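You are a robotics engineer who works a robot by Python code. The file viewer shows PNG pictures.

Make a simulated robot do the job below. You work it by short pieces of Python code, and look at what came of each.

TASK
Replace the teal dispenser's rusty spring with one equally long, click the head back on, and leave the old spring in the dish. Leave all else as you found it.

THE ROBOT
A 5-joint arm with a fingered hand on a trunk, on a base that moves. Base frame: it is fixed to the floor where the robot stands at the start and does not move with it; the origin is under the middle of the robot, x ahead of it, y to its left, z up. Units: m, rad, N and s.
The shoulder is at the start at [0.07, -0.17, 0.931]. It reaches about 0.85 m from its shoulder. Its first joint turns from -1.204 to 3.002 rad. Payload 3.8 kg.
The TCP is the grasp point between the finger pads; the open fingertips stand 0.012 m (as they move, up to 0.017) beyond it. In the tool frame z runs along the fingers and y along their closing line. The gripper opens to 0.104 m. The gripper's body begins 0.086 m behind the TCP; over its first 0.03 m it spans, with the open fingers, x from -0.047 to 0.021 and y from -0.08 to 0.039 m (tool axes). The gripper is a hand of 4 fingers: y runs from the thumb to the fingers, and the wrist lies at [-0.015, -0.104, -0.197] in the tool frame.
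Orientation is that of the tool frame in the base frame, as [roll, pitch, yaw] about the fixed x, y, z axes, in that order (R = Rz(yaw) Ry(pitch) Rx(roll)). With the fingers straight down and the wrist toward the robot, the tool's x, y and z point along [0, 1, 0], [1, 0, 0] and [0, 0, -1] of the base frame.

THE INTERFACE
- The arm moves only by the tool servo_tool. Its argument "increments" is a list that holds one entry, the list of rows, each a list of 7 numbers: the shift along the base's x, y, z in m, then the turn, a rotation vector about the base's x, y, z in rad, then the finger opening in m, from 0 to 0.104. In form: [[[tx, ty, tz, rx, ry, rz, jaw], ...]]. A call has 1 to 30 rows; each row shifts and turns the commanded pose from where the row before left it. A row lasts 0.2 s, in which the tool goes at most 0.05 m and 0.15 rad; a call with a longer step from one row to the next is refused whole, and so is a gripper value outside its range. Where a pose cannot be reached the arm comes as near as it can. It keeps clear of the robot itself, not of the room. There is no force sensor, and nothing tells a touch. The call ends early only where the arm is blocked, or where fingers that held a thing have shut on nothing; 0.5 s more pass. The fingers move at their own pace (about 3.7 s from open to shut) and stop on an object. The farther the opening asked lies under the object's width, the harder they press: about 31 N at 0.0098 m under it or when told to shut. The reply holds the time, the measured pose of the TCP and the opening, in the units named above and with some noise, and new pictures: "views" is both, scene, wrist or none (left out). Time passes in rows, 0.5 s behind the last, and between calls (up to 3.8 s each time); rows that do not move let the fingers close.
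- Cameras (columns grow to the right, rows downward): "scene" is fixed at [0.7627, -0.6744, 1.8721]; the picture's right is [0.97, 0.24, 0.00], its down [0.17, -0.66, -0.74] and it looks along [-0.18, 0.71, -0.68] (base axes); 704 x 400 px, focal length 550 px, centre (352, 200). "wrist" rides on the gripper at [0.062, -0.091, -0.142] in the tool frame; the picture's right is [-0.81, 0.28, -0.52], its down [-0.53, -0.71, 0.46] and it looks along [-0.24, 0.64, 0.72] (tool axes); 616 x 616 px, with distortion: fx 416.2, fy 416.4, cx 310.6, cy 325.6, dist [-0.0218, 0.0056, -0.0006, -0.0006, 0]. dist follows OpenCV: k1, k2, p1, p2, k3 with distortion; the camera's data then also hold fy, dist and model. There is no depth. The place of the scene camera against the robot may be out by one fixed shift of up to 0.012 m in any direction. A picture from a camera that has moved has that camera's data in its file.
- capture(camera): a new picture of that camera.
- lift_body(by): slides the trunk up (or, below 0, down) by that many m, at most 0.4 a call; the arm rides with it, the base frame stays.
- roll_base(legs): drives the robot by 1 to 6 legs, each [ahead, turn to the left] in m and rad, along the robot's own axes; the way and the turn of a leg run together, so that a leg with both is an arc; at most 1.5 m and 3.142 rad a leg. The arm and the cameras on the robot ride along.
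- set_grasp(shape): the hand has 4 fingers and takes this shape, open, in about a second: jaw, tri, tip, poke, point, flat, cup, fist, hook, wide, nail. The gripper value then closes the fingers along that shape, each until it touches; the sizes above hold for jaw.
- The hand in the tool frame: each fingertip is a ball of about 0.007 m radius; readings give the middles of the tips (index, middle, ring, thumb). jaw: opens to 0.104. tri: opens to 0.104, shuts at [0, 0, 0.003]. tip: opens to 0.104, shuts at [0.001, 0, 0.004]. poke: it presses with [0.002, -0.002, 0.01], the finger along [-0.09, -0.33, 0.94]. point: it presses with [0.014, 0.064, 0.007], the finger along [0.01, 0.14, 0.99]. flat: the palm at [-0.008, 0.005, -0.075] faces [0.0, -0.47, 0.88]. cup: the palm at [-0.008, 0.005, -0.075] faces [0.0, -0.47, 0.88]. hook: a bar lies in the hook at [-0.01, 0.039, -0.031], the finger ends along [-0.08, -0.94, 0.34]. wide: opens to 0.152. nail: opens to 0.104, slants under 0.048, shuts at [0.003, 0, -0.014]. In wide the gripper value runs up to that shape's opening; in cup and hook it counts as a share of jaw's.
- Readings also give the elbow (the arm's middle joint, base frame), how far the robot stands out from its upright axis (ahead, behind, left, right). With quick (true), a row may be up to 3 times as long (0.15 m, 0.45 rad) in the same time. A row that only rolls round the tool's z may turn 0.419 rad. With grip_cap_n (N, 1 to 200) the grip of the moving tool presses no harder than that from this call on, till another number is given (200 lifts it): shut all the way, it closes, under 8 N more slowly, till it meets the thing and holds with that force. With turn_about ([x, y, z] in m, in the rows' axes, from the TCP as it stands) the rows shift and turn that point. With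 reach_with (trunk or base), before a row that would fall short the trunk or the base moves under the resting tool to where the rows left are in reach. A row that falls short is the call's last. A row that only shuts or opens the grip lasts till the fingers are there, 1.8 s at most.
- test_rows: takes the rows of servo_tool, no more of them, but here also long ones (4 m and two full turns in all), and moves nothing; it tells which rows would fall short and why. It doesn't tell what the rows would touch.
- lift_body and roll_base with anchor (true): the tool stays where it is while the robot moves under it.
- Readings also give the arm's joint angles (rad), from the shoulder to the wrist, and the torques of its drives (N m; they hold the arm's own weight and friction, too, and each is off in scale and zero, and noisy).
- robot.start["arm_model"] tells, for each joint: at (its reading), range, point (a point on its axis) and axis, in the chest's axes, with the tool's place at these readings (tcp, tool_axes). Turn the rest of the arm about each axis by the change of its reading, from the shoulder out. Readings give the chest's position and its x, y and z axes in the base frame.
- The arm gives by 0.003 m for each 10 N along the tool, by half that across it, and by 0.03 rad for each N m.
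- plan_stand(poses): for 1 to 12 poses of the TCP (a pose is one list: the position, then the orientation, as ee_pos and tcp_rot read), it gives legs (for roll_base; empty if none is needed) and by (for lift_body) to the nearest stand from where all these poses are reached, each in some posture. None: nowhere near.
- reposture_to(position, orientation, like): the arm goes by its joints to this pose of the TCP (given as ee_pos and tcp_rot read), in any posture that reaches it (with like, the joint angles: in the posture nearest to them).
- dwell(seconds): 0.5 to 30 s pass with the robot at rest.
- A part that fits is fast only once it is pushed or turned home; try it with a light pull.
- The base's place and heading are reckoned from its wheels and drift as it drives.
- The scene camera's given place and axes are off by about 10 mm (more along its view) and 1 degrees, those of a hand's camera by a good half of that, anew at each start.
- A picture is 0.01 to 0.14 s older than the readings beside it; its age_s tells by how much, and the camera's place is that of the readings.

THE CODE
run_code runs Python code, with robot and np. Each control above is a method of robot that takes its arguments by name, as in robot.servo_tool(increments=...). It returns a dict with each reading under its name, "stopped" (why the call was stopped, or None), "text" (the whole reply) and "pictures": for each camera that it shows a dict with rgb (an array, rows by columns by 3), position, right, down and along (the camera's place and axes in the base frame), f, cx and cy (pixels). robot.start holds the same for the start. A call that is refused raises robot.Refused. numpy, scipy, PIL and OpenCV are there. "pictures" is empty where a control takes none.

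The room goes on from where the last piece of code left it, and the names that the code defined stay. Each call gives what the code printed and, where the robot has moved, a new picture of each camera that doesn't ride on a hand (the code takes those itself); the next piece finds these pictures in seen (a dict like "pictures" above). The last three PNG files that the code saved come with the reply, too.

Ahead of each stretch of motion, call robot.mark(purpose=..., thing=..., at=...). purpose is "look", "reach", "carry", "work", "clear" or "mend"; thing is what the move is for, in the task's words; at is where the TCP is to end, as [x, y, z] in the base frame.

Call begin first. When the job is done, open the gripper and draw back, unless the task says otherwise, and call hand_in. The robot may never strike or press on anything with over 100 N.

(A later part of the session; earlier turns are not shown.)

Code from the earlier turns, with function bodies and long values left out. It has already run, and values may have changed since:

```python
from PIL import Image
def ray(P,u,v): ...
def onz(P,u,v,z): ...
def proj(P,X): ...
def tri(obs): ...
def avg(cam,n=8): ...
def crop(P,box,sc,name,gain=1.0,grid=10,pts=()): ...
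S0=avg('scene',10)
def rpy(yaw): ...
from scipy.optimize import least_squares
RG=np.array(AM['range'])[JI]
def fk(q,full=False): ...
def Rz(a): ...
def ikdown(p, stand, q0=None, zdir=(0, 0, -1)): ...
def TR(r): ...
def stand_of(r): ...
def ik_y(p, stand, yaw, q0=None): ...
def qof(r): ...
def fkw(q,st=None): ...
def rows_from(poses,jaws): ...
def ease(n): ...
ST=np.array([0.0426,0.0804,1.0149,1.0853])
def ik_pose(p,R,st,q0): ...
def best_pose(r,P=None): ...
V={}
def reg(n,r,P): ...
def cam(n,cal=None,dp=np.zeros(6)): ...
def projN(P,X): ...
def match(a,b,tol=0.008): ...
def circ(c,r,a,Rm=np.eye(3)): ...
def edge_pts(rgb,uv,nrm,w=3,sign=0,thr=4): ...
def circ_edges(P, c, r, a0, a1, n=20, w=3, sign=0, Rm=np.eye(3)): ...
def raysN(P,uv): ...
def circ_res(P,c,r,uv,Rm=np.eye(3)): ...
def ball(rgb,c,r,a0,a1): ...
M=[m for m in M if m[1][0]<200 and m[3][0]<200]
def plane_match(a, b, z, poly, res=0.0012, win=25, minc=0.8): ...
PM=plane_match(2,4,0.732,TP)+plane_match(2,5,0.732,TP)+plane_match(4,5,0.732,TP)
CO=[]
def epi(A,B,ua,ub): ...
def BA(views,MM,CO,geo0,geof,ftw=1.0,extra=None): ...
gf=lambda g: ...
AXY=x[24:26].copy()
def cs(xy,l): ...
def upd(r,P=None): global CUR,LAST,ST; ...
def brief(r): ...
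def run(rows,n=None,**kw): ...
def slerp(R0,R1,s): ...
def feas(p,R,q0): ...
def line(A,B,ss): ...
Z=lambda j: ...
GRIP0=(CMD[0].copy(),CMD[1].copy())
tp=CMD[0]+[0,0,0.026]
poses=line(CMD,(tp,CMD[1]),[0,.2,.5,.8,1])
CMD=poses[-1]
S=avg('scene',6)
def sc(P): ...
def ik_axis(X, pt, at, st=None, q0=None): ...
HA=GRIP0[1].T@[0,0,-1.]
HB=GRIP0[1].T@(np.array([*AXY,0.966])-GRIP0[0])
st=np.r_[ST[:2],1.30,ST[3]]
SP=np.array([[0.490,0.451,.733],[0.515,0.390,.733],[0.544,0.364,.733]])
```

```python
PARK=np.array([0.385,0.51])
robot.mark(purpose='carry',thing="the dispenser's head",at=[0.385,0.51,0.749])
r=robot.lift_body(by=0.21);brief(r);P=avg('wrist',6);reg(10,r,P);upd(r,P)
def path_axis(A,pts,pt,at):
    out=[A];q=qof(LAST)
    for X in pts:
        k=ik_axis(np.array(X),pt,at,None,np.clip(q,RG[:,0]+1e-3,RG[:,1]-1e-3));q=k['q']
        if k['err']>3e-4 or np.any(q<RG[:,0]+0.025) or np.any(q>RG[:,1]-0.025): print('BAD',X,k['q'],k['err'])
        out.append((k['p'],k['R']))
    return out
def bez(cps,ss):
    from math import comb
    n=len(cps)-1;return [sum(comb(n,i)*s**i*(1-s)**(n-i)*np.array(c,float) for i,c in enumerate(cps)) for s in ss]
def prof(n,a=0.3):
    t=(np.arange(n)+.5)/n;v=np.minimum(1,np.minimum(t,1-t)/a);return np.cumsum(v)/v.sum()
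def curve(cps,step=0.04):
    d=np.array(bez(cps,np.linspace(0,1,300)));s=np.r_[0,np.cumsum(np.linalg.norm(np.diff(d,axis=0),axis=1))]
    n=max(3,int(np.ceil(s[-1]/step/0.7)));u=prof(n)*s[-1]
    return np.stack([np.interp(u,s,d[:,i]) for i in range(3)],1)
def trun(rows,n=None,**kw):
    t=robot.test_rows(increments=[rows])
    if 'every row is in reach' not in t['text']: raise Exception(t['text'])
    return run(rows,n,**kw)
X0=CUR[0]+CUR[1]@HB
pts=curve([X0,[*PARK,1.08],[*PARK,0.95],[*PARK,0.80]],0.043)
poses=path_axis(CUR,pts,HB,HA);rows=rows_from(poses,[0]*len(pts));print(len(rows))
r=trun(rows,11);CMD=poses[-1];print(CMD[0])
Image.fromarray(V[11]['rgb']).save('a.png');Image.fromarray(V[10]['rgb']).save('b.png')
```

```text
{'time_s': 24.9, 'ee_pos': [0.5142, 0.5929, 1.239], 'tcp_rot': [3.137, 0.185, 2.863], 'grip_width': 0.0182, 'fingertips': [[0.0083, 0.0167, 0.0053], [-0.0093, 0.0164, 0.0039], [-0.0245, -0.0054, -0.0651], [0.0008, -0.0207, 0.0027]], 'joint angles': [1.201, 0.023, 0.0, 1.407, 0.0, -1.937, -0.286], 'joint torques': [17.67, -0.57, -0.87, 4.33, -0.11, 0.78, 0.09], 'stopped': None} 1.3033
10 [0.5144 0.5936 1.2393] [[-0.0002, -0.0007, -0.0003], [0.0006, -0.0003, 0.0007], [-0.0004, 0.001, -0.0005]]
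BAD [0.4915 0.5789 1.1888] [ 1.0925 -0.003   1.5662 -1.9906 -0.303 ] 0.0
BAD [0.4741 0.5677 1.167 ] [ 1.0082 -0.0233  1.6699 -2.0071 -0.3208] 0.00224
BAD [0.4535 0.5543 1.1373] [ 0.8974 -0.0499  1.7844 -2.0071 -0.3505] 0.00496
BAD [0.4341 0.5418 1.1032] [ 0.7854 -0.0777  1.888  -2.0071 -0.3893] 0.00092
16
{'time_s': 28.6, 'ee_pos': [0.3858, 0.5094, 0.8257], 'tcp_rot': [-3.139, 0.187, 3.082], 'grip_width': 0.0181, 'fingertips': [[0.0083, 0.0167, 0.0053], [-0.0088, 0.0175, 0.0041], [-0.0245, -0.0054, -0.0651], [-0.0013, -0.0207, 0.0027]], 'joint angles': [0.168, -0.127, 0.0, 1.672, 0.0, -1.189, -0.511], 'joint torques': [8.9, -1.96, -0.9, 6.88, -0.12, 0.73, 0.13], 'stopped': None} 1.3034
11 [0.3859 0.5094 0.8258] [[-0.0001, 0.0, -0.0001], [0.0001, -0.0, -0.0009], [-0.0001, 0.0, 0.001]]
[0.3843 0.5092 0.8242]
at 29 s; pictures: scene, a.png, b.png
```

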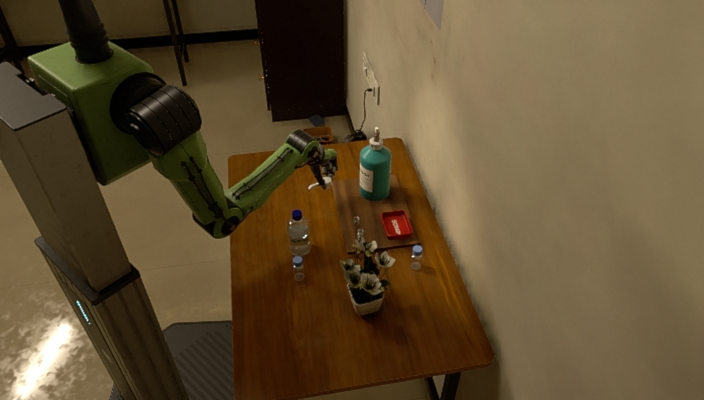

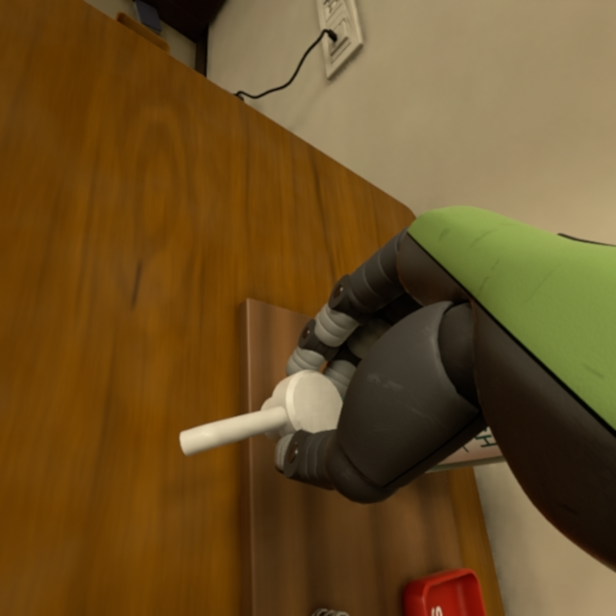

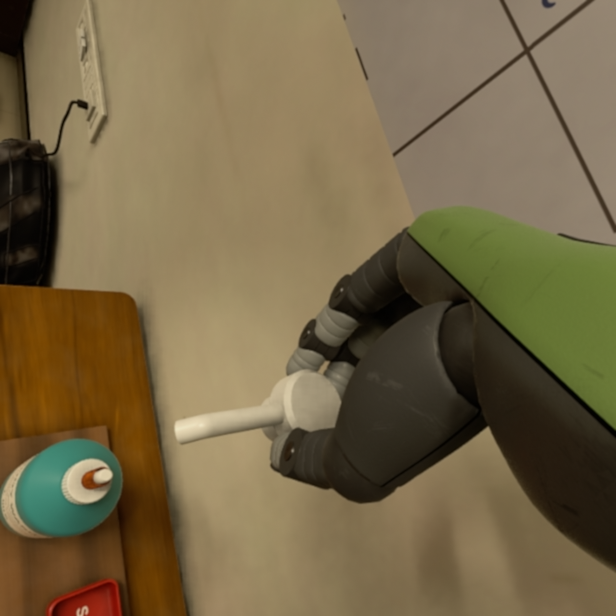

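```python
TP2=[(0.10,0.45),(0.43,0.45),(0.36,0.62),(0.57,0.72),(0.60,0.72),(0.54,0.87),(0.02,0.63)]
PM2=[]
for a,b in((4,11),(5,11),(9,11),(6,11),(10,11),(2,11),(2,6),(2,9),(9,10),(6,10),(2,10)):
    m=plane_match(a,b,0.725,TP2,minc=0.75);PM2+=m;print(a,b,len(m))
M2=[m for a,b in((2,10),(9,10),(2,9),(2,6),(6,11),(9,11)) for m in match(a,b,0.004) if m[1][0]<220]
print(len(M2))
for n in(6,9,8):
    P=cam(n)
    for a0,a1 in [(50,95),(-95,-50)]: CO.append((n,'col',circ_edges(P,[*AXY,0.9325],0.0192,a0,a1,8,2.5,-1)))
CO.append((6,'cap',circ_edges(cam(6),[*AXY,0.9925],0.0154,10,100,14,2.5,-1)))
CO.append((10,'col',circ_edges(cam(10),[*AXY,0.9325],0.0192,-95,95,20,2.5,-1)))
VS=[2,4,5,6,8,9,10,11]
x,C=BA(VS,M+PM+PM2+M2,CO,[*AXY,0.9925,0.0154,0.9325,0.0192],gf,1)
zz=np.array([tri([(C[m[0]],*m[1]),(C[m[2]],*m[3])])[0] for m in PM2 if m[2]==11]);print(np.percentile(zz[:,2],[10,30,50,70,90]))
print(x[6:6+6*len(VS)].reshape(-1,6))
for n,f in((7,'a.png'),(11,'b.png')): crop(cam(n),(170,350,360,480),6,f,1.0,10)
```

```text
4 11 5
5 11 5
9 11 6
6 11 5
10 11 3
2 11 3
2 6 22
2 9 23
9 10 25
6 10 25
2 10 20
147
cal [-0.0032  0.0032  0.0013  0.0023  0.0009 -0.0013] sd [0.0007 0.0016 0.0017 0.0021 0.0016 0.002 ]
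geo [0.5165 0.5942 0.9923 0.0156 0.9335 0.0191] sd [0.0013 0.0013 0.0016 0.0001 0.0017 0.0001]
rms 0.9128582426078797 tips [-0.1941  0.2986]
[0.7267 0.7269 0.727  0.727  0.7271]
[[ 0.0005  0.     -0.0002 -0.0003  0.0008  0.    ]
 [ 0.      0.0002  0.0002  0.0005  0.0006 -0.    ]
 [-0.0001 -0.0003 -0.0001 -0.0006 -0.0004  0.0002]
 [-0.0001 -0.0004  0.0002  0.      0.0008  0.0002]
 [-0.0001  0.0001  0.      0.      0.      0.    ]
 [-0.0002  0.0004 -0.0001  0.0006 -0.0009 -0.0008]
 [ 0.0005 -0.0004 -0.0001 -0.0002 -0.0007  0.0001]
 [-0.0004  0.0003  0.      0.0001 -0.0001  0.0003]]
at 29 s; pictures: a.png, b.png
```

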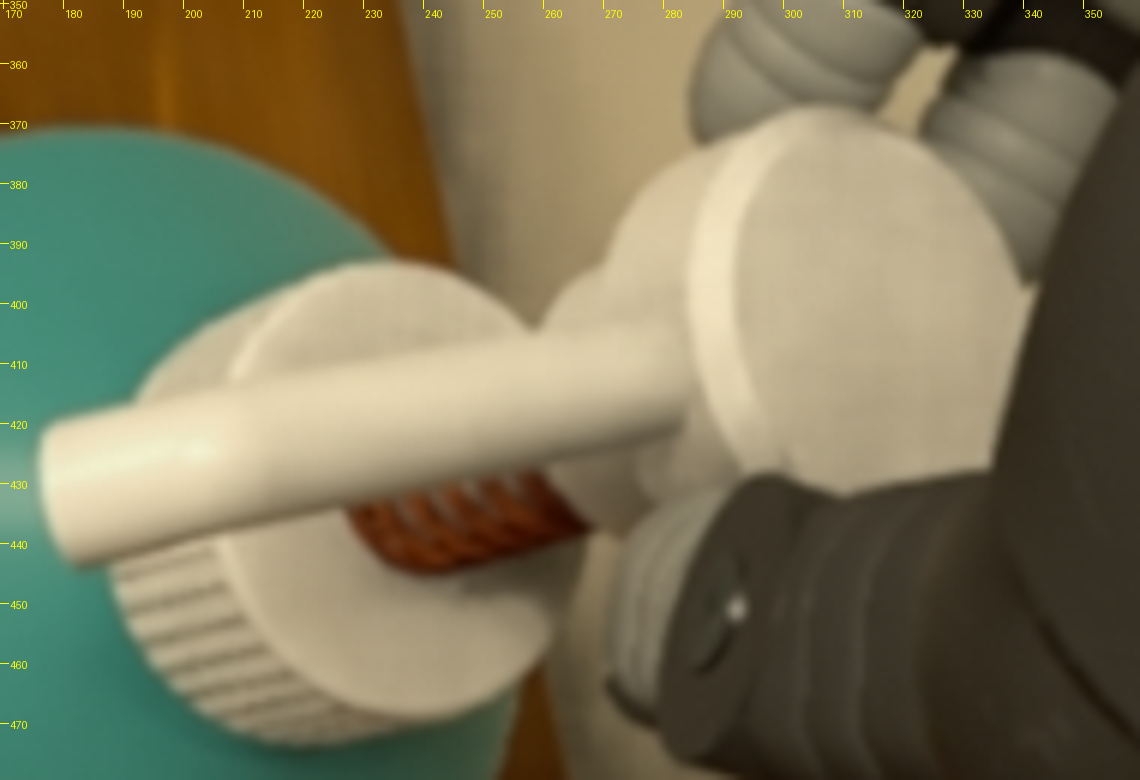

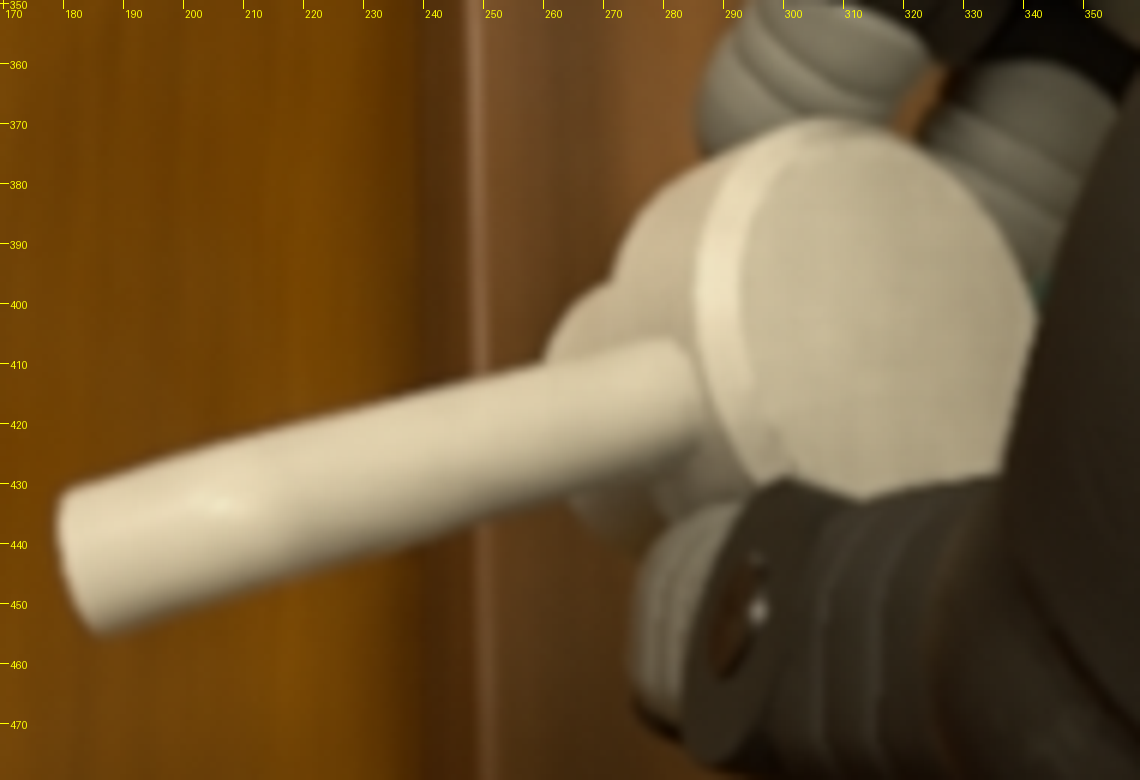

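```python
CAL=x[:6].copy();AXY=x[6+6*len(VS):][:2].copy();CB=C
pts6=[(259.3,404),(261,400.5),(264,397.3),(268,395),(261.5,429),(264,434),(268,438.3),(273,441),(278,441.8)]
pts5=[(222.7,440),(225,436.5),(229,433.5),(221,463),(224,469),(229,473.5),(234,476)]
s=least_squares(lambda g:np.r_[circ_res(C[6],np.r_[AXY,g[0]],g[1],np.array(pts6)),circ_res(C[5],np.r_[AXY,g[0]],g[1],np.array(pts5))],[0.966,0.011]);print(s.x,s.fun)
crop(C[6],(200,355,350,480),7,'a.png',1.0,10,pts=cs(AXY,[(0.9923,0.0156),(0.982,0.0156),tuple(s.x),(0.935,0.008)]))
crop(C[9],(160,400,290,490),8,'b.png',1.0,10,pts=cs(AXY,[(0.978,0.005),(0.966,0.008),(0.935,0.008)]))
crop(C[10],(55,450,125,510),14,'c.png',1.0,10,pts=cs(AXY,[(0.978,0.005),(0.966,0.008),(0.935,0.008)])[::2])
```

```text
[0.9668 0.011 ] [ 0.2519 -0.028   0.0127  0.1395  1.1194  0.4339  0.1214  0.2049  0.483
 -0.1263 -0.2875 -0.0082 -0.6547 -0.8926 -0.5074 -0.4618]
at 29 s; pictures: a.png, b.png, c.png
```

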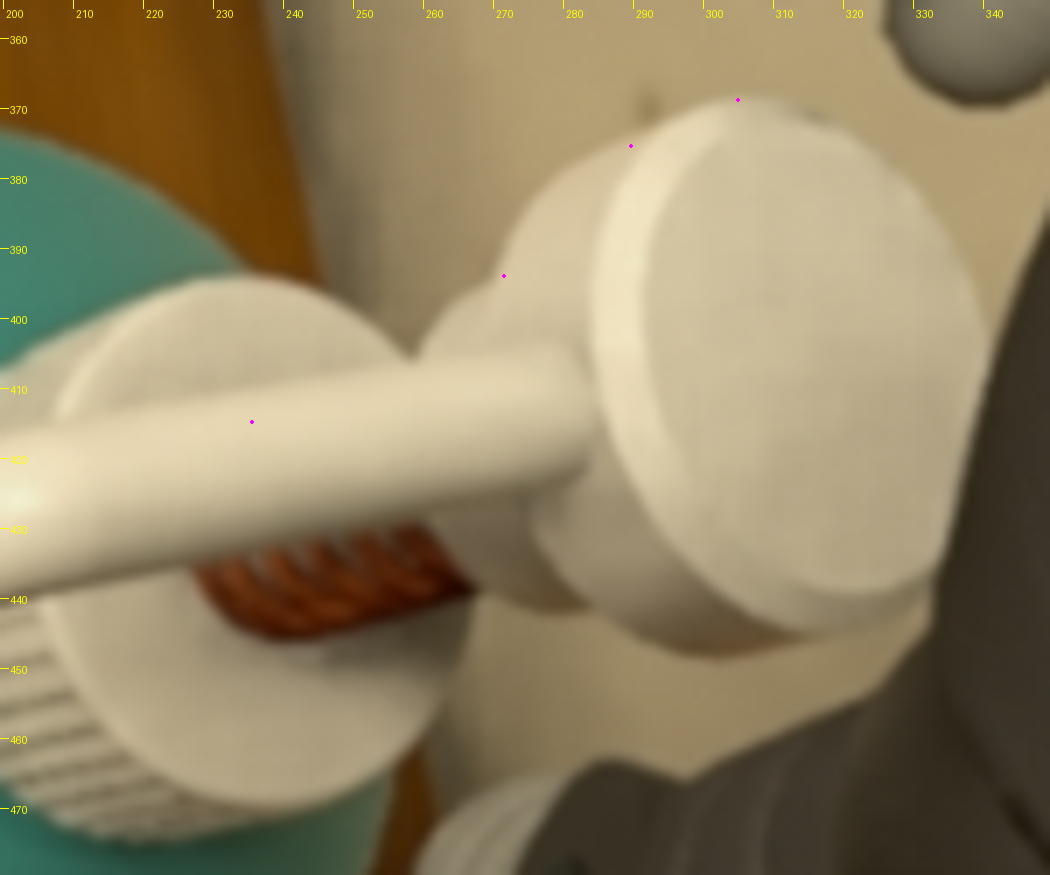

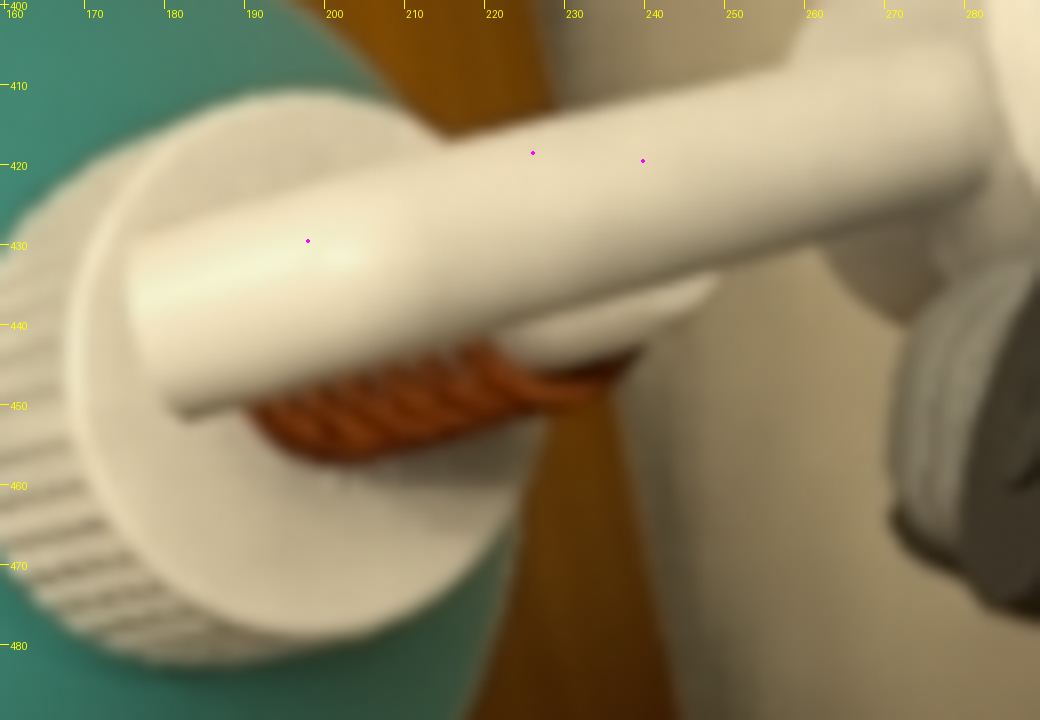

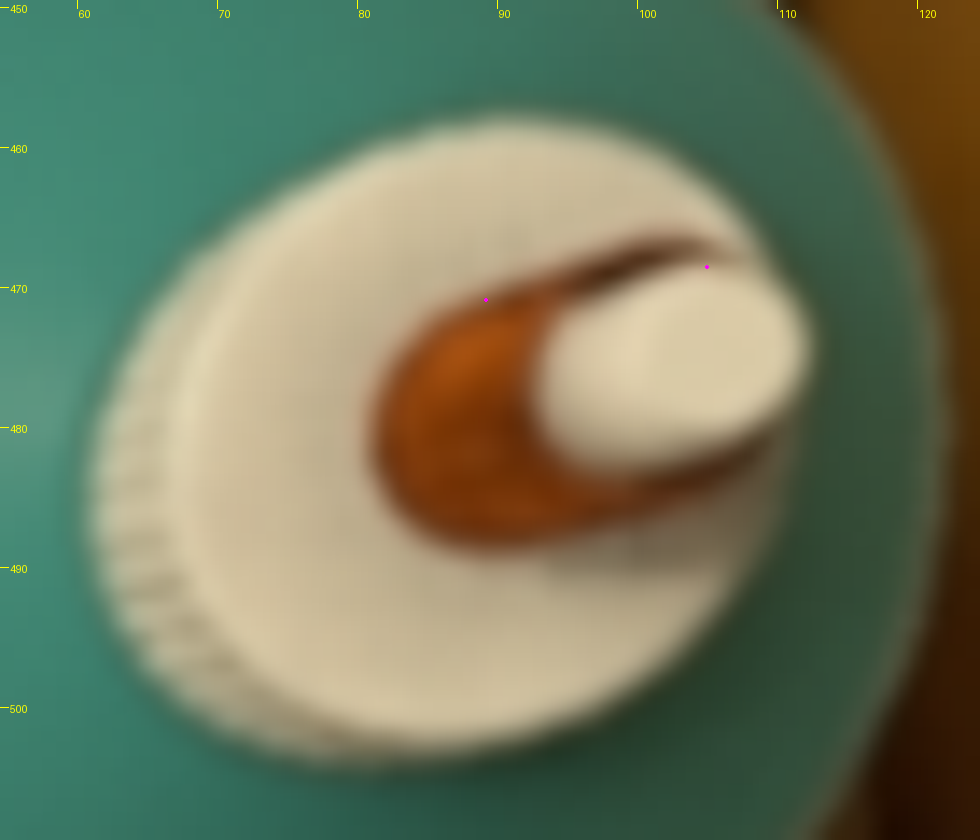

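```python
def cs(xy,l,st=0.15): return [p for z,r in l for p in circ([xy[0],xy[1],z],r,np.arange(0,6.28,st))]
HB=GRIP0[1].T@(np.array([*AXY,0.9668])-V[6]['p']);print(HB)
X0=CUR[0]+CUR[1]@HB;print(X0);PARK=X0[:2].copy()
pts=[[*PARK,z] for z in(0.790,0.768,0.748,0.737,0.731,0.728,0.7264)]
poses=path_axis(CUR,pts,HB,HA);rows=rows_from(poses,[0]*len(pts))
r=trun(rows,12);CMD=poses[-1];print(CMD[0])
crop(cam(12),(170,350,360,480),6,'a.png',1.2,10,pts=cs(PARK,[(0.727,0.011)]));Image.fromarray(V[12]['rgb']).save('b.png')
```

```text
[0.0029 0.0005 0.0233]
[0.3874 0.5097 0.8024]
{'time_s': 30.4, 'ee_pos': [0.3845, 0.5085, 0.7501], 'tcp_rot': [3.14, 0.184, 3.051], 'grip_width': 0.0182, 'fingertips': [[0.0083, 0.0167, 0.0053], [-0.0088, 0.0175, 0.0041], [-0.0245, -0.0054, -0.0651], [0.0, -0.0211, 0.003]], 'joint angles': [0.154, -0.112, 0.0, 1.421, 0.0, -0.915, -0.475], 'joint torques': [7.06, -1.52, -0.9, 5.36, -0.09, 0.66, 0.22], 'stopped': None} 1.3036
12 [0.3847 0.5088 0.7495] [[-0.0002, -0.0003, 0.0006], [0.0003, 0.0006, -0.0003], [-0.0001, -0.0003, -0.0003]]
[0.3859 0.5093 0.7498]
at 30 s; pictures: scene, a.png, b.png
```

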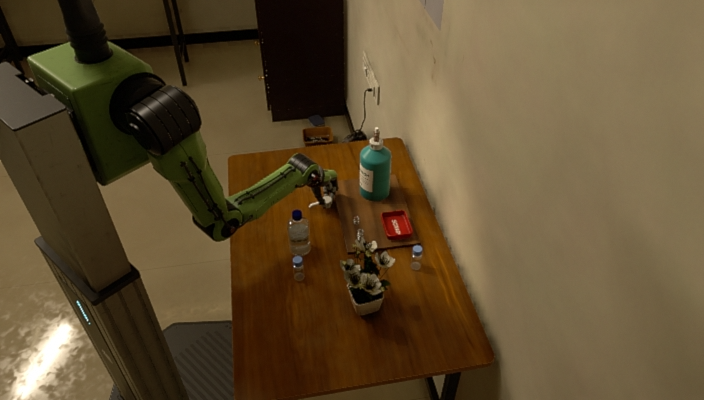

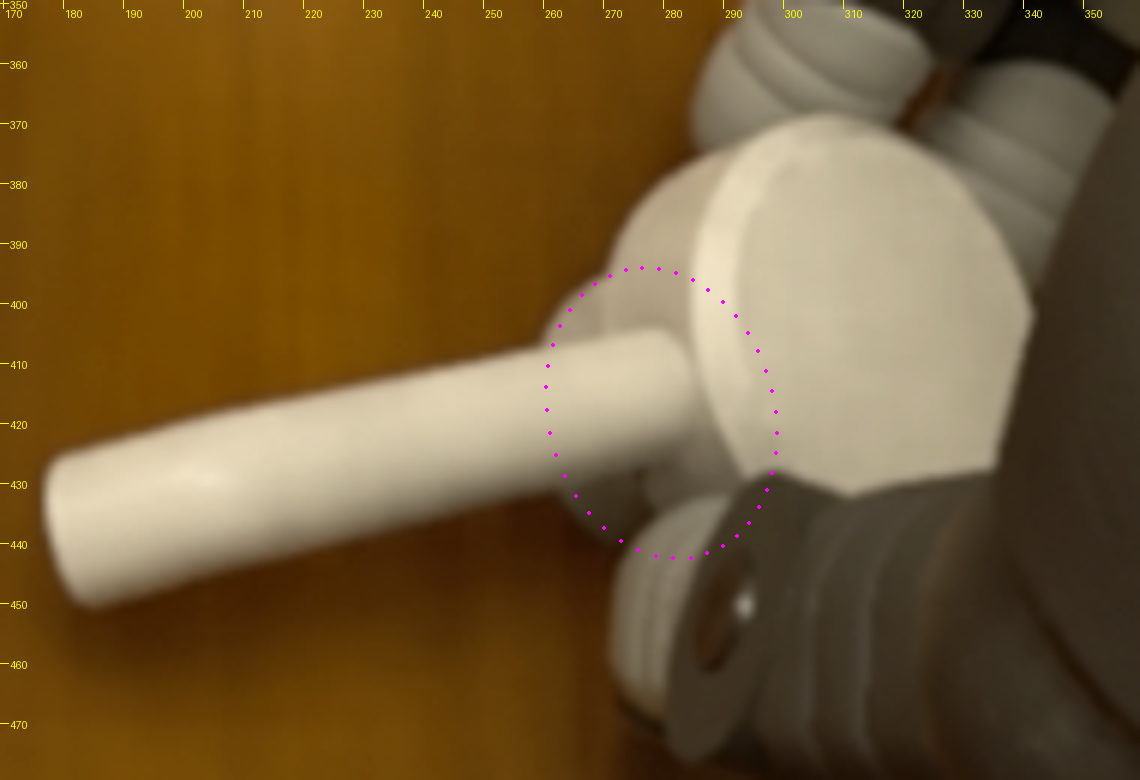

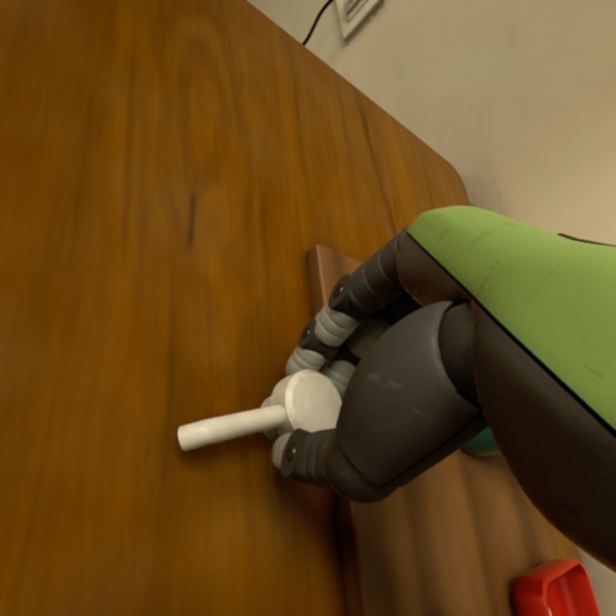

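```python
robot.mark(purpose='clear',thing="the dispenser's head",at=[0.385,0.509,0.80])
PARKPOSE=(CUR[0].copy(),CUR[1].copy())
r=run([Z(0.05)],13)
crop(cam(13),(160,300,400,530),4.5,'a.png',1.2,20,pts=cs(PARK,[(0.727,0.011),(0.7525,0.0156)]))
```

```text
{'time_s': 31.9, 'ee_pos': [0.3849, 0.5082, 0.7485], 'tcp_rot': [-3.141, 0.184, 3.051], 'grip_width': 0.0496, 'fingertips': [[0.0082, 0.0337, 0.0057], [-0.0089, 0.0306, 0.0048], [-0.0245, -0.0066, -0.0557], [-0.0003, -0.0324, 0.0026]], 'joint angles': [0.152, -0.112, 0.0, 1.419, 0.0, -0.913, -0.475], 'joint torques': [9.13, -2.17, -0.94, 6.49, -0.11, 1.05, 0.11], 'stopped': None} 1.3035
13 [0.3846 0.5079 0.7481] [[0.0003, 0.0003, 0.0004], [-0.0001, 0.0005, -0.0005], [-0.0001, -0.0008, 0.0001]]
at 32 s; pictures: scene, a.png
```

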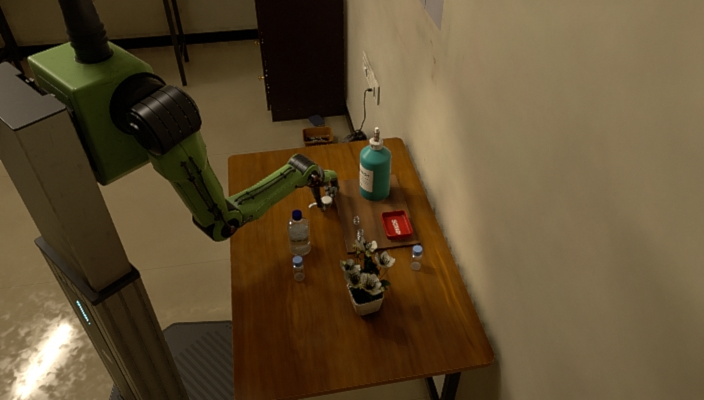

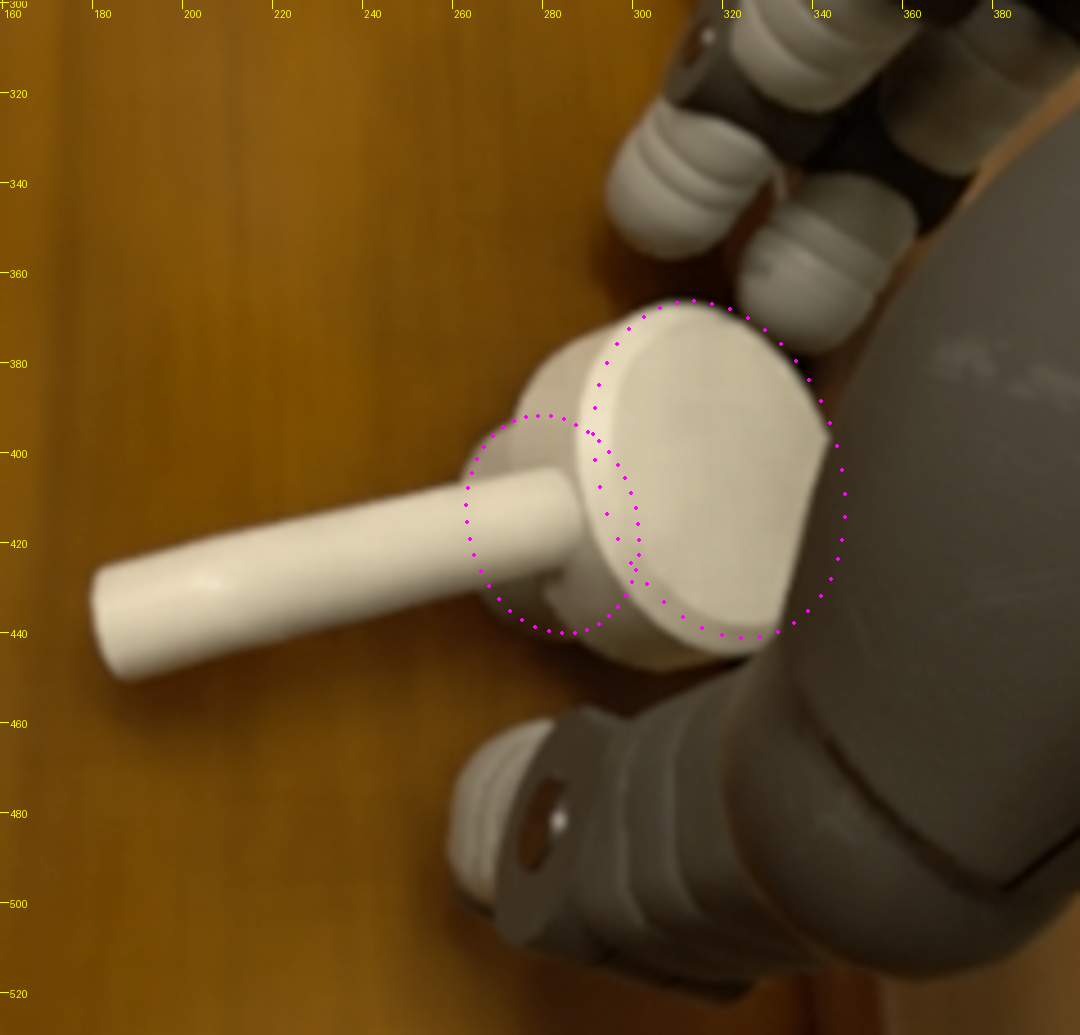

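```python
def path_gen(A,pts,pt,ats):
    out=[A];q=qof(LAST)
    for X,at in zip(pts,ats):
        k=ik_axis(np.array(X),pt,at/np.linalg.norm(at),None,np.clip(q,RG[:,0]+1e-3,RG[:,1]-1e-3));q=k['q']
        if k['err']>3e-4 or np.any(q<RG[:,0]+0.025) or np.any(q>RG[:,1]-0.025): raise Exception(('BAD',X,k['q'],k['err']))
        out.append((k['p'],k['R']))
    return out
EZ=np.array([0,0,1.]);O3=np.zeros(3)
CMD=(np.array([0.3844,0.5085,0.7482]),CUR[1])
p0=CMD[0];hov=np.array([*AXY,1.008])
pts=curve([p0,p0+[0,0,0.15],p0+[0,0,0.30],[0.45,0.55,1.06],hov+[0,0,0.05],hov],0.04);n=len(pts)
ats=[HA+(EZ-HA)*np.clip((i-3)/(n-5),0,1) for i in range(n)]
poses=path_gen(CMD,pts,O3,ats);print(pts)
robot.mark(purpose='reach',thing="the rusty spring",at=[float(AXY[0]),float(AXY[1]),0.961])
r=trun(rows_from(poses,[0.05]*5+[0.042]*(n-5)),14);CMD=poses[-1];print(CMD[0])
crop(cam(14),(170,380,320,530),7,'a.png',1.2,10,pts=cs(AXY,[(0.978,0.005),(0.966,0.008),(0.9345,0.008),(0.9335,0.0191)],0.25))
Image.fromarray(V[14]['rgb']).save('b.png')
```

```text
[[0.3844 0.5085 0.7525]
 [0.3844 0.5085 0.7656]
 [0.3845 0.5086 0.7873]
 [0.3849 0.5088 0.8176]
 [0.3863 0.5097 0.8566]
 [0.3893 0.5116 0.8955]
 [0.3948 0.5151 0.934 ]
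 [0.4042 0.5212 0.9714]
 [0.4197 0.5311 1.0057]
 [0.4435 0.5465 1.0321]
 [0.4745 0.5666 1.0436]
 [0.4993 0.5829 1.0385]
 [0.5129 0.5918 1.0246]
 [0.5163 0.5941 1.0123]
 [0.5165 0.5942 1.008 ]]
{'time_s': 35.3, 'ee_pos': [0.517, 0.5956, 1.0075], 'tcp_rot': [-3.14, 0.001, 2.582], 'grip_width': 0.0413, 'fingertips': [[0.0089, 0.0281, 0.0043], [-0.0094, 0.0279, 0.0035], [-0.0254, -0.0064, -0.0559], [0.0005, -0.029, 0.0028]], 'joint angles': [0.74, 0.044, 0.0, 1.422, 0.0, -1.515, 0.054], 'joint torques': [15.12, 0.6, -1.1, 6.7, -0.08, 0.94, 0.09], 'stopped': None} 1.3025
14 [0.5175 0.5962 1.008 ] [[-0.0005, -0.0006, -0.0005], [0.0009, -0.0002, -0.0], [-0.0004, 0.0008, 0.0005]]
[0.5165 0.5942 1.008 ]
at 35 s; pictures: scene, a.png, b.png
```

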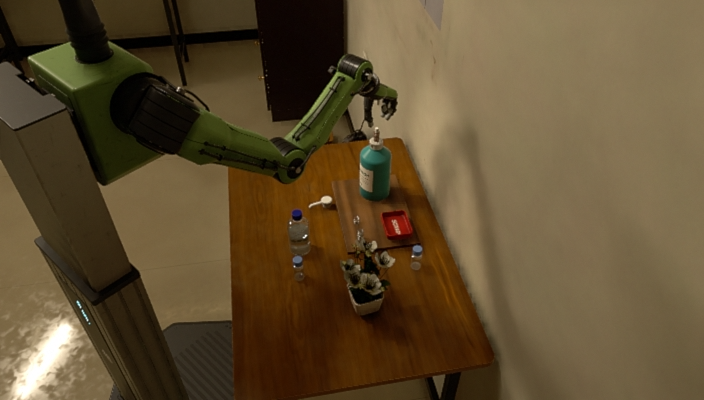

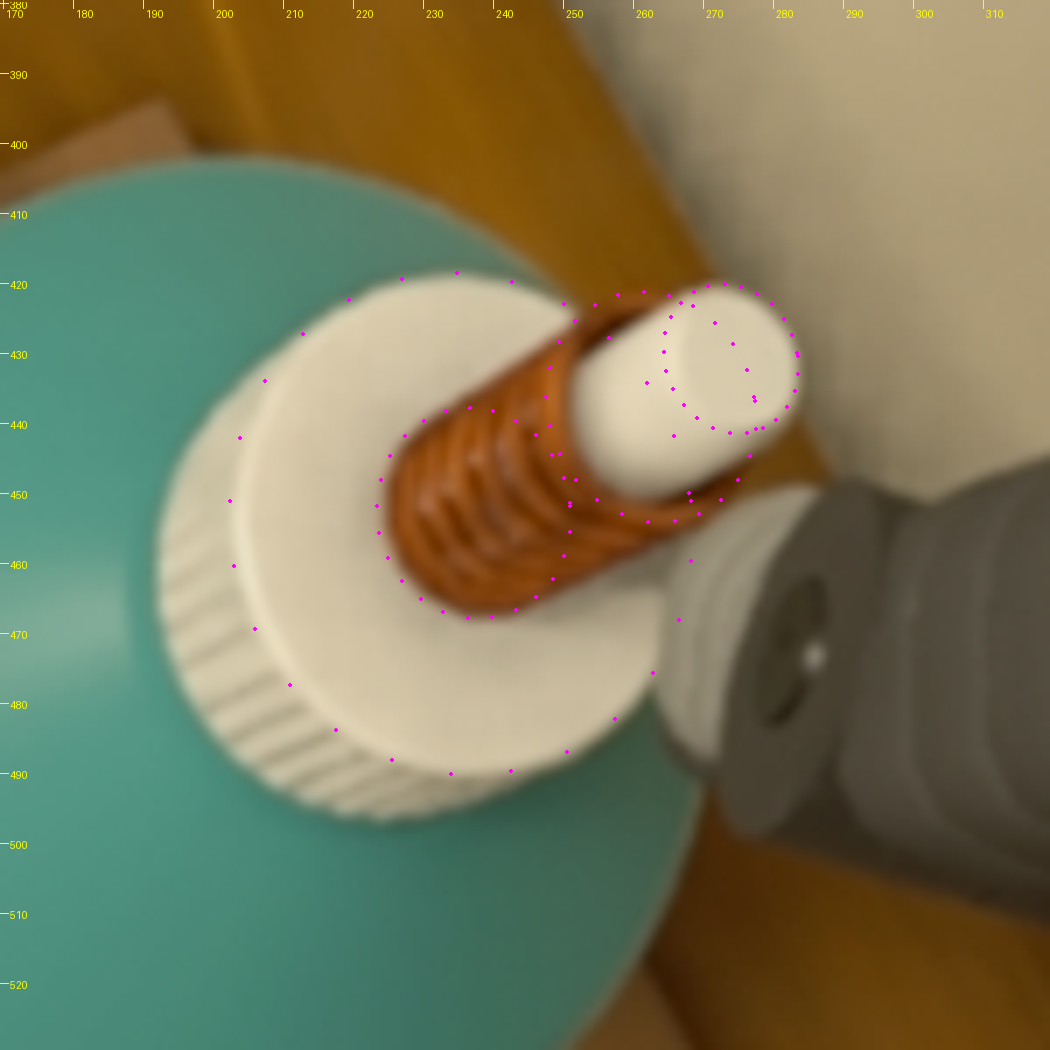

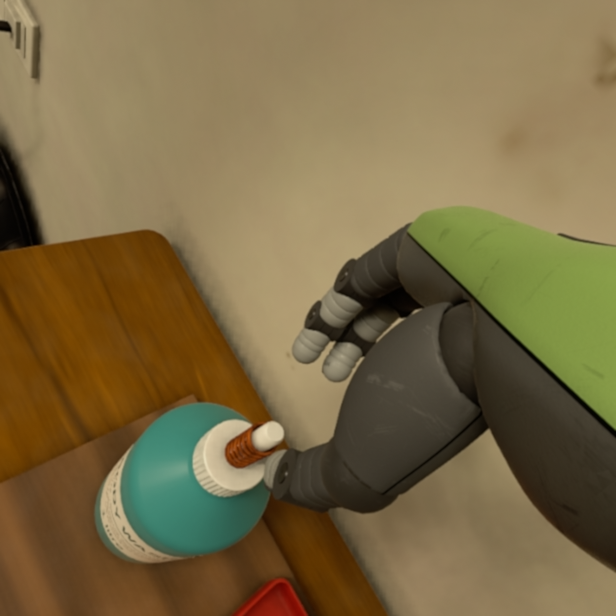

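```python
SG=np.array([0,0.001,0.0036])
CMD=CUR
pts=[[*AXY,z] for z in(0.995,0.978,0.965,0.9595,0.958)]
poses=path_gen(CMD,pts,SG,[EZ]*5)
r=trun(rows_from(poses,[0.042,0.036,0.036,0.036,0.036]),15);CMD=poses[-1];print(CMD[0],CUR[0]+CUR[1]@SG)
crop(cam(15),(220,320,380,480),6.5,'a.png',1.2,10,pts=cs(AXY,[(0.978,0.005),(0.9335,0.0191)],0.25))
```

```text
{'time_s': 36.7, 'ee_pos': [0.5157, 0.5928, 0.963], 'tcp_rot': [3.138, -0.001, 2.585], 'grip_width': 0.0365, 'fingertips': [[0.0073, 0.0248, 0.0046], [-0.0091, 0.0259, 0.0039], [-0.0254, -0.0064, -0.0559], [-0.0006, -0.0259, 0.0035]], 'joint angles': [0.665, 0.042, 0.0, 1.388, 0.0, -1.405, 0.056], 'joint torques': [14.6, 0.41, -0.93, 6.71, -0.12, 0.77, 0.09], 'stopped': None} 1.3025
15 [0.5155 0.5923 0.9626] [[0.0002, 0.0005, 0.0004], [0.0, -0.0001, -0.0008], [-0.0003, -0.0005, 0.0004]]
[0.516  0.5934 0.9616] [0.516  0.5932 0.959 ]
at 37 s; pictures: scene, a.png
```

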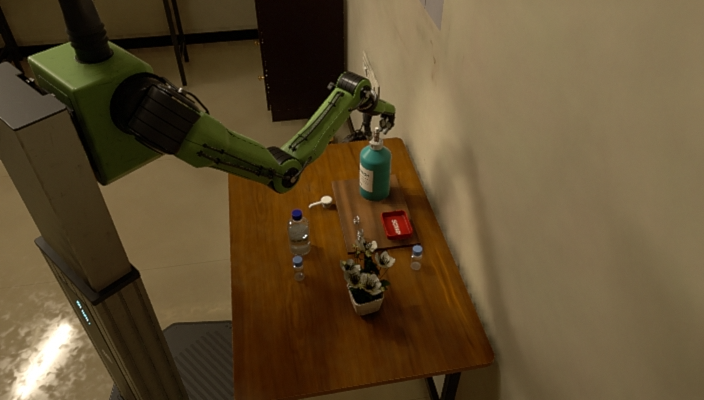

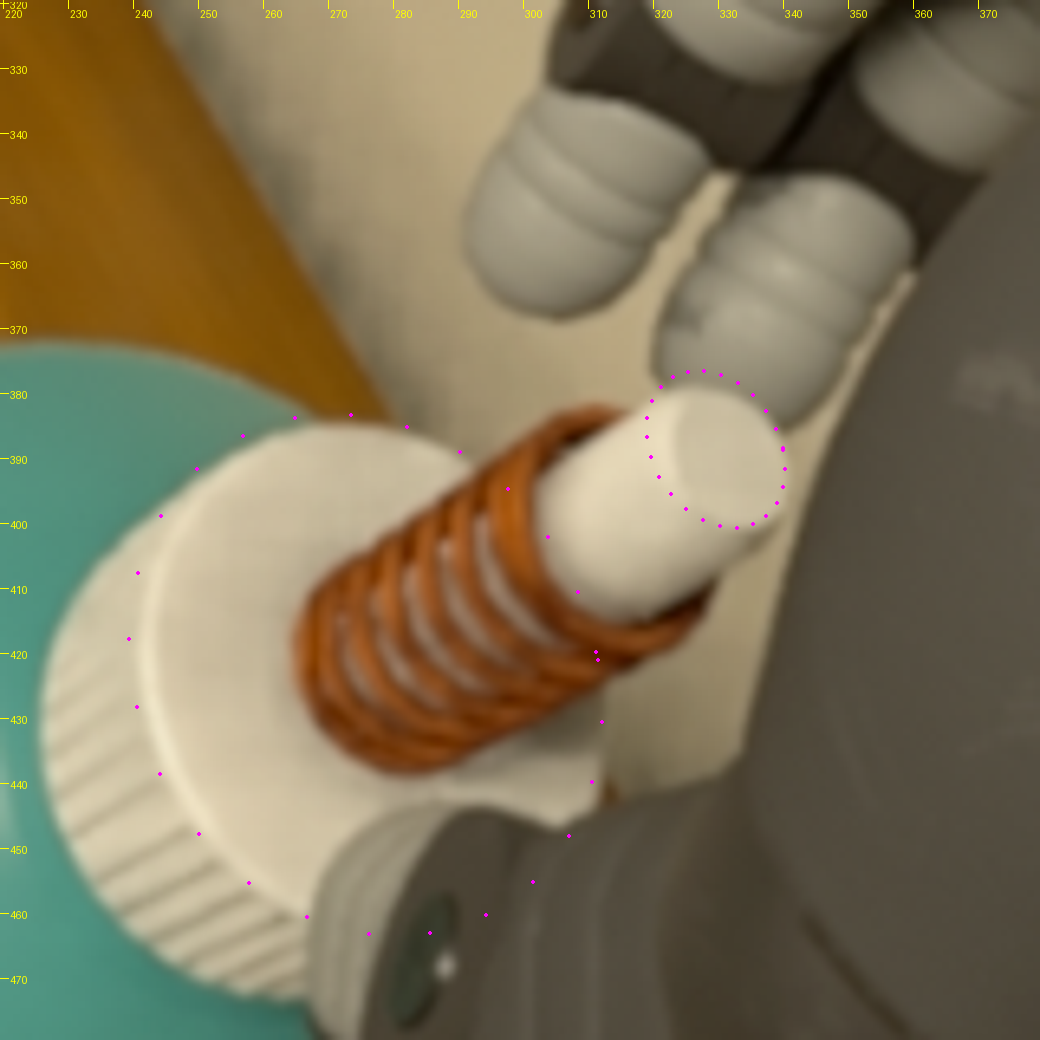

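```python
P=cam(15)
col=np.r_[circ_edges(P,[*AXY,0.9335],0.0191,45,95,10,3,-1)]
bot=np.array([(267.5,410),(264.5,419),(266.5,429),(272,435.5),(281,438.7),(286,438)])
top=np.array([(304,384),(310,381.7),(315,382.3),(330,409),(328,414.5),(323,418.5),(296,399),(299,409)])
s=least_squares(lambda g:np.r_[circ_res(P,np.r_[g[:2],0.9343],g[3],bot),circ_res(P,np.r_[g[:2],g[2]],g[3],top)],[*AXY,0.965,0.0077]);print(s.x,s.fun,'length',s.x[2]-0.9343+0.0016)
r=run([Z(0.0),Z(0.0)],16,grip_cap_n=8)
crop(cam(16),(220,320,380,480),6.5,'a.png',1.2,10,pts=cs(AXY,[(0.978,0.005),(0.9335,0.0191)],0.25))
```

```text
[0.5177 0.594  0.9639 0.0083] [ 0.2932  0.0962 -0.344  -0.2037  0.3832  0.6222  0.8106 -0.1821 -0.5122
 -0.1868 -0.3741  0.1608 -0.2842 -0.4868] length 0.031213729208108675
{'time_s': 38.8, 'ee_pos': [0.5156, 0.5926, 0.963], 'tcp_rot': [3.14, -0.001, 2.585], 'grip_width': 0.0093, 'fingertips': [[0.0081, 0.0102, 0.0042], [-0.0095, 0.0094, 0.0036], [-0.025, -0.0068, -0.0622], [-0.0001, -0.014, 0.0033]], 'joint angles': [0.665, 0.042, 0.0, 1.388, 0.0, -1.407, 0.056], 'joint torques': [14.75, 0.47, -1.07, 6.82, -0.06, 0.88, 0.14], 'stopped': None} 1.3025
16 [0.5153 0.592  0.9625] [[0.0003, 0.0006, 0.0005], [0.0, -0.0001, -0.001], [-0.0003, -0.0005, 0.0005]]
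at 39 s; pictures: scene, a.png
```

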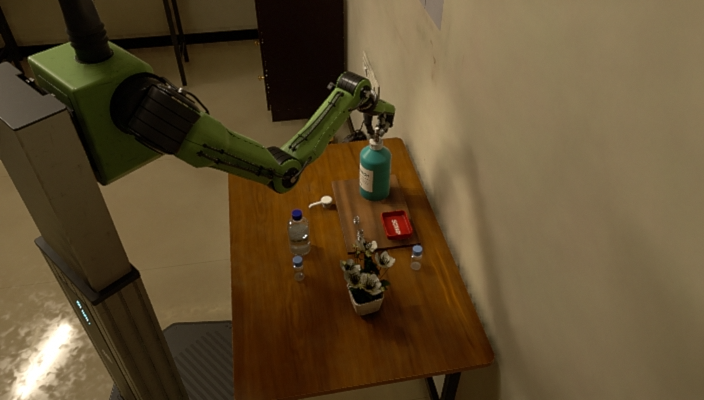

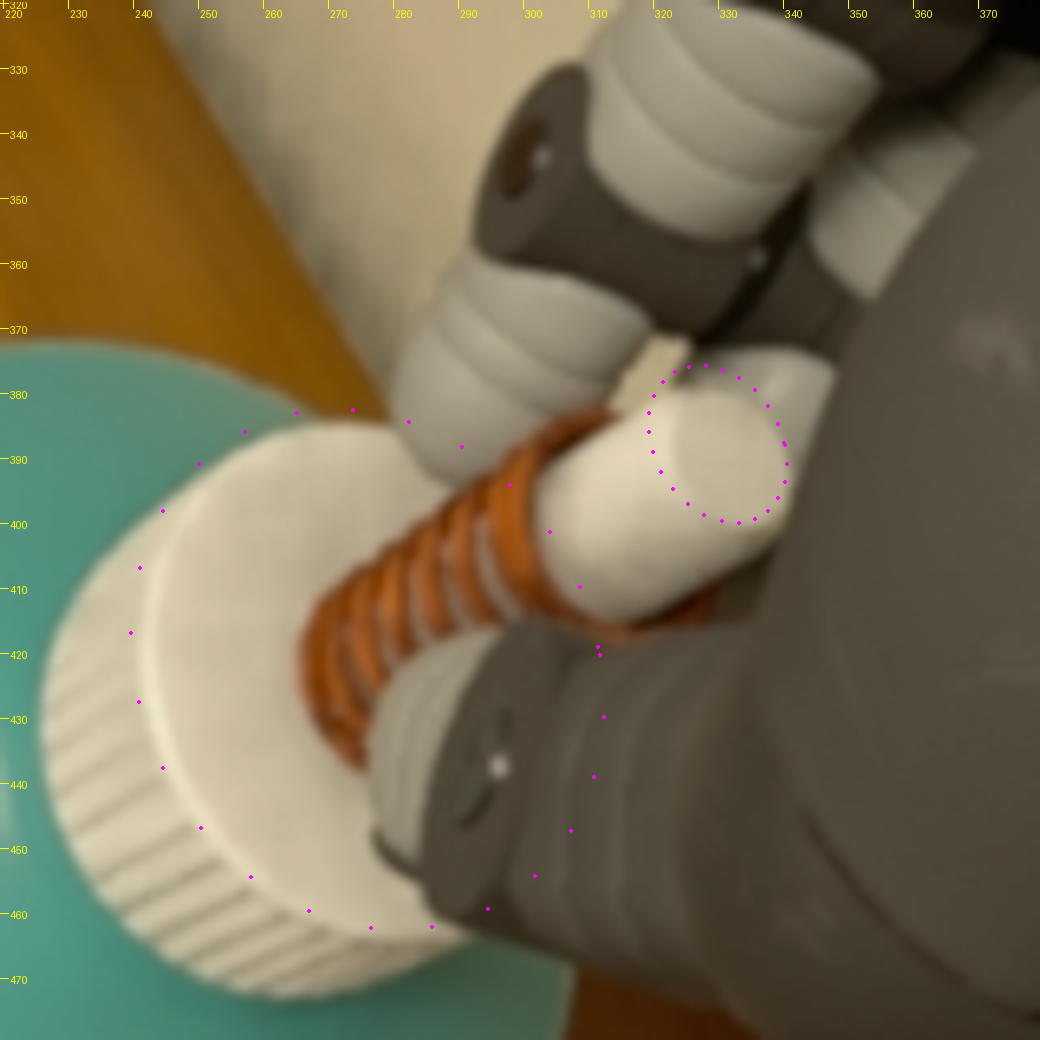

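```python
SPG0=(CMD[0].copy(),CMD[1].copy())
DISH=np.array([0.612,0.458])
robot.mark(purpose='carry',thing="the rusty spring",at=[0.612,0.458,0.77])
pts=[CMD[0]+[0,0,z] for z in(0.003,0.009,0.018,0.028,0.038,0.047,0.053)]
poses=path_gen(CMD,pts,O3,[EZ]*7)
r=trun(rows_from(poses,[0]*7),17);CMD=poses[-1]
crop(cam(17),(190,340,350,500),6.5,'a.png',1.2,10,pts=cs(AXY,[(0.978,0.005),(0.9335,0.0191)],0.25))
for u in((125,555),(181,518),(218,594)): print(onz(CB[2],*u,0.755))
print(onz(CB[2],169,575,0.737), tri([(CB[2],161,555),(CB[10],82,611),(CB[11],437,613)]))
print('board corner',tri([(CB[11],248,298),(cam(12),317,244.5)]),tri([(CB[4],161,401),(cam(14),192.5,393.5),(CB[10],105,426)]))
for z in(0.77,0.85): print(ik_axis(np.r_[DISH,z],O3,EZ))
```

```text
{'time_s': 40.6, 'ee_pos': [0.5162, 0.5914, 1.0139], 'tcp_rot': [3.14, 0.001, 2.585], 'grip_width': 0.0087, 'fingertips': [[0.0095, 0.01, 0.0045], [-0.0096, 0.009, 0.0041], [-0.0244, -0.0038, -0.0661], [-0.0001, -0.014, 0.0033]], 'joint angles': [0.737, 0.044, 0.0, 1.454, 0.0, -1.543, 0.054], 'joint torques': [15.92, 1.03, -0.82, 5.59, -0.12, 0.82, 0.06], 'stopped': None} 1.3025
17 [0.5159 0.5923 1.0144] [[0.0003, -0.0009, -0.0005], [0.0001, 0.0001, 0.0001], [-0.0003, 0.0008, 0.0004]]
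[0.5608 0.4818 0.755 ]
[0.621  0.5135 0.755 ]
[0.6636 0.429  0.755 ]
[0.6126 0.4557 0.737 ] (array([0.6015, 0.4781, 0.743 ]), [0.0008, 0.0005, 0.0004])
board corner (array([0.3748, 0.6149, 0.7339]), [0.0001, 0.0001]) (array([0.5587, 0.693 , 0.7483]), [0.0004, 0.0002, 0.0005])
{'q': array([ 0.3812,  0.2641,  1.1302, -0.9201,  0.4145]), 'err': np.float64(0.0), 'yaw': np.float64(37.1), 'p': array([0.612, 0.458, 0.77 ]), 'R': array([[-0.6027,  0.7979,  0.    ],
       [ 0.7979,  0.6027,  0.    ],
       [ 0.    , -0.    , -1.    ]]), 'elbow': array([0.3732, 0.154 , 1.0087]), 'wrist': array([0.5376, 0.383 , 0.9672])}
{'q': array([ 0.3829,  0.2964,  1.4055, -1.2118,  0.4672]), 'err': np.float64(0.0), 'yaw': np.float64(33.7), 'p': array([0.612, 0.458, 0.85 ]), 'R': array([[-0.5551,  0.8318,  0.    ],
       [ 0.8318,  0.5551,  0.    ],
       [ 0.    , -0.    , -1.    ]]), 'elbow': array([0.3822, 0.1485, 1.0118]), 'wrist': array([0.5334, 0.3875, 1.0472])}
at 41 s; pictures: scene, a.png
```

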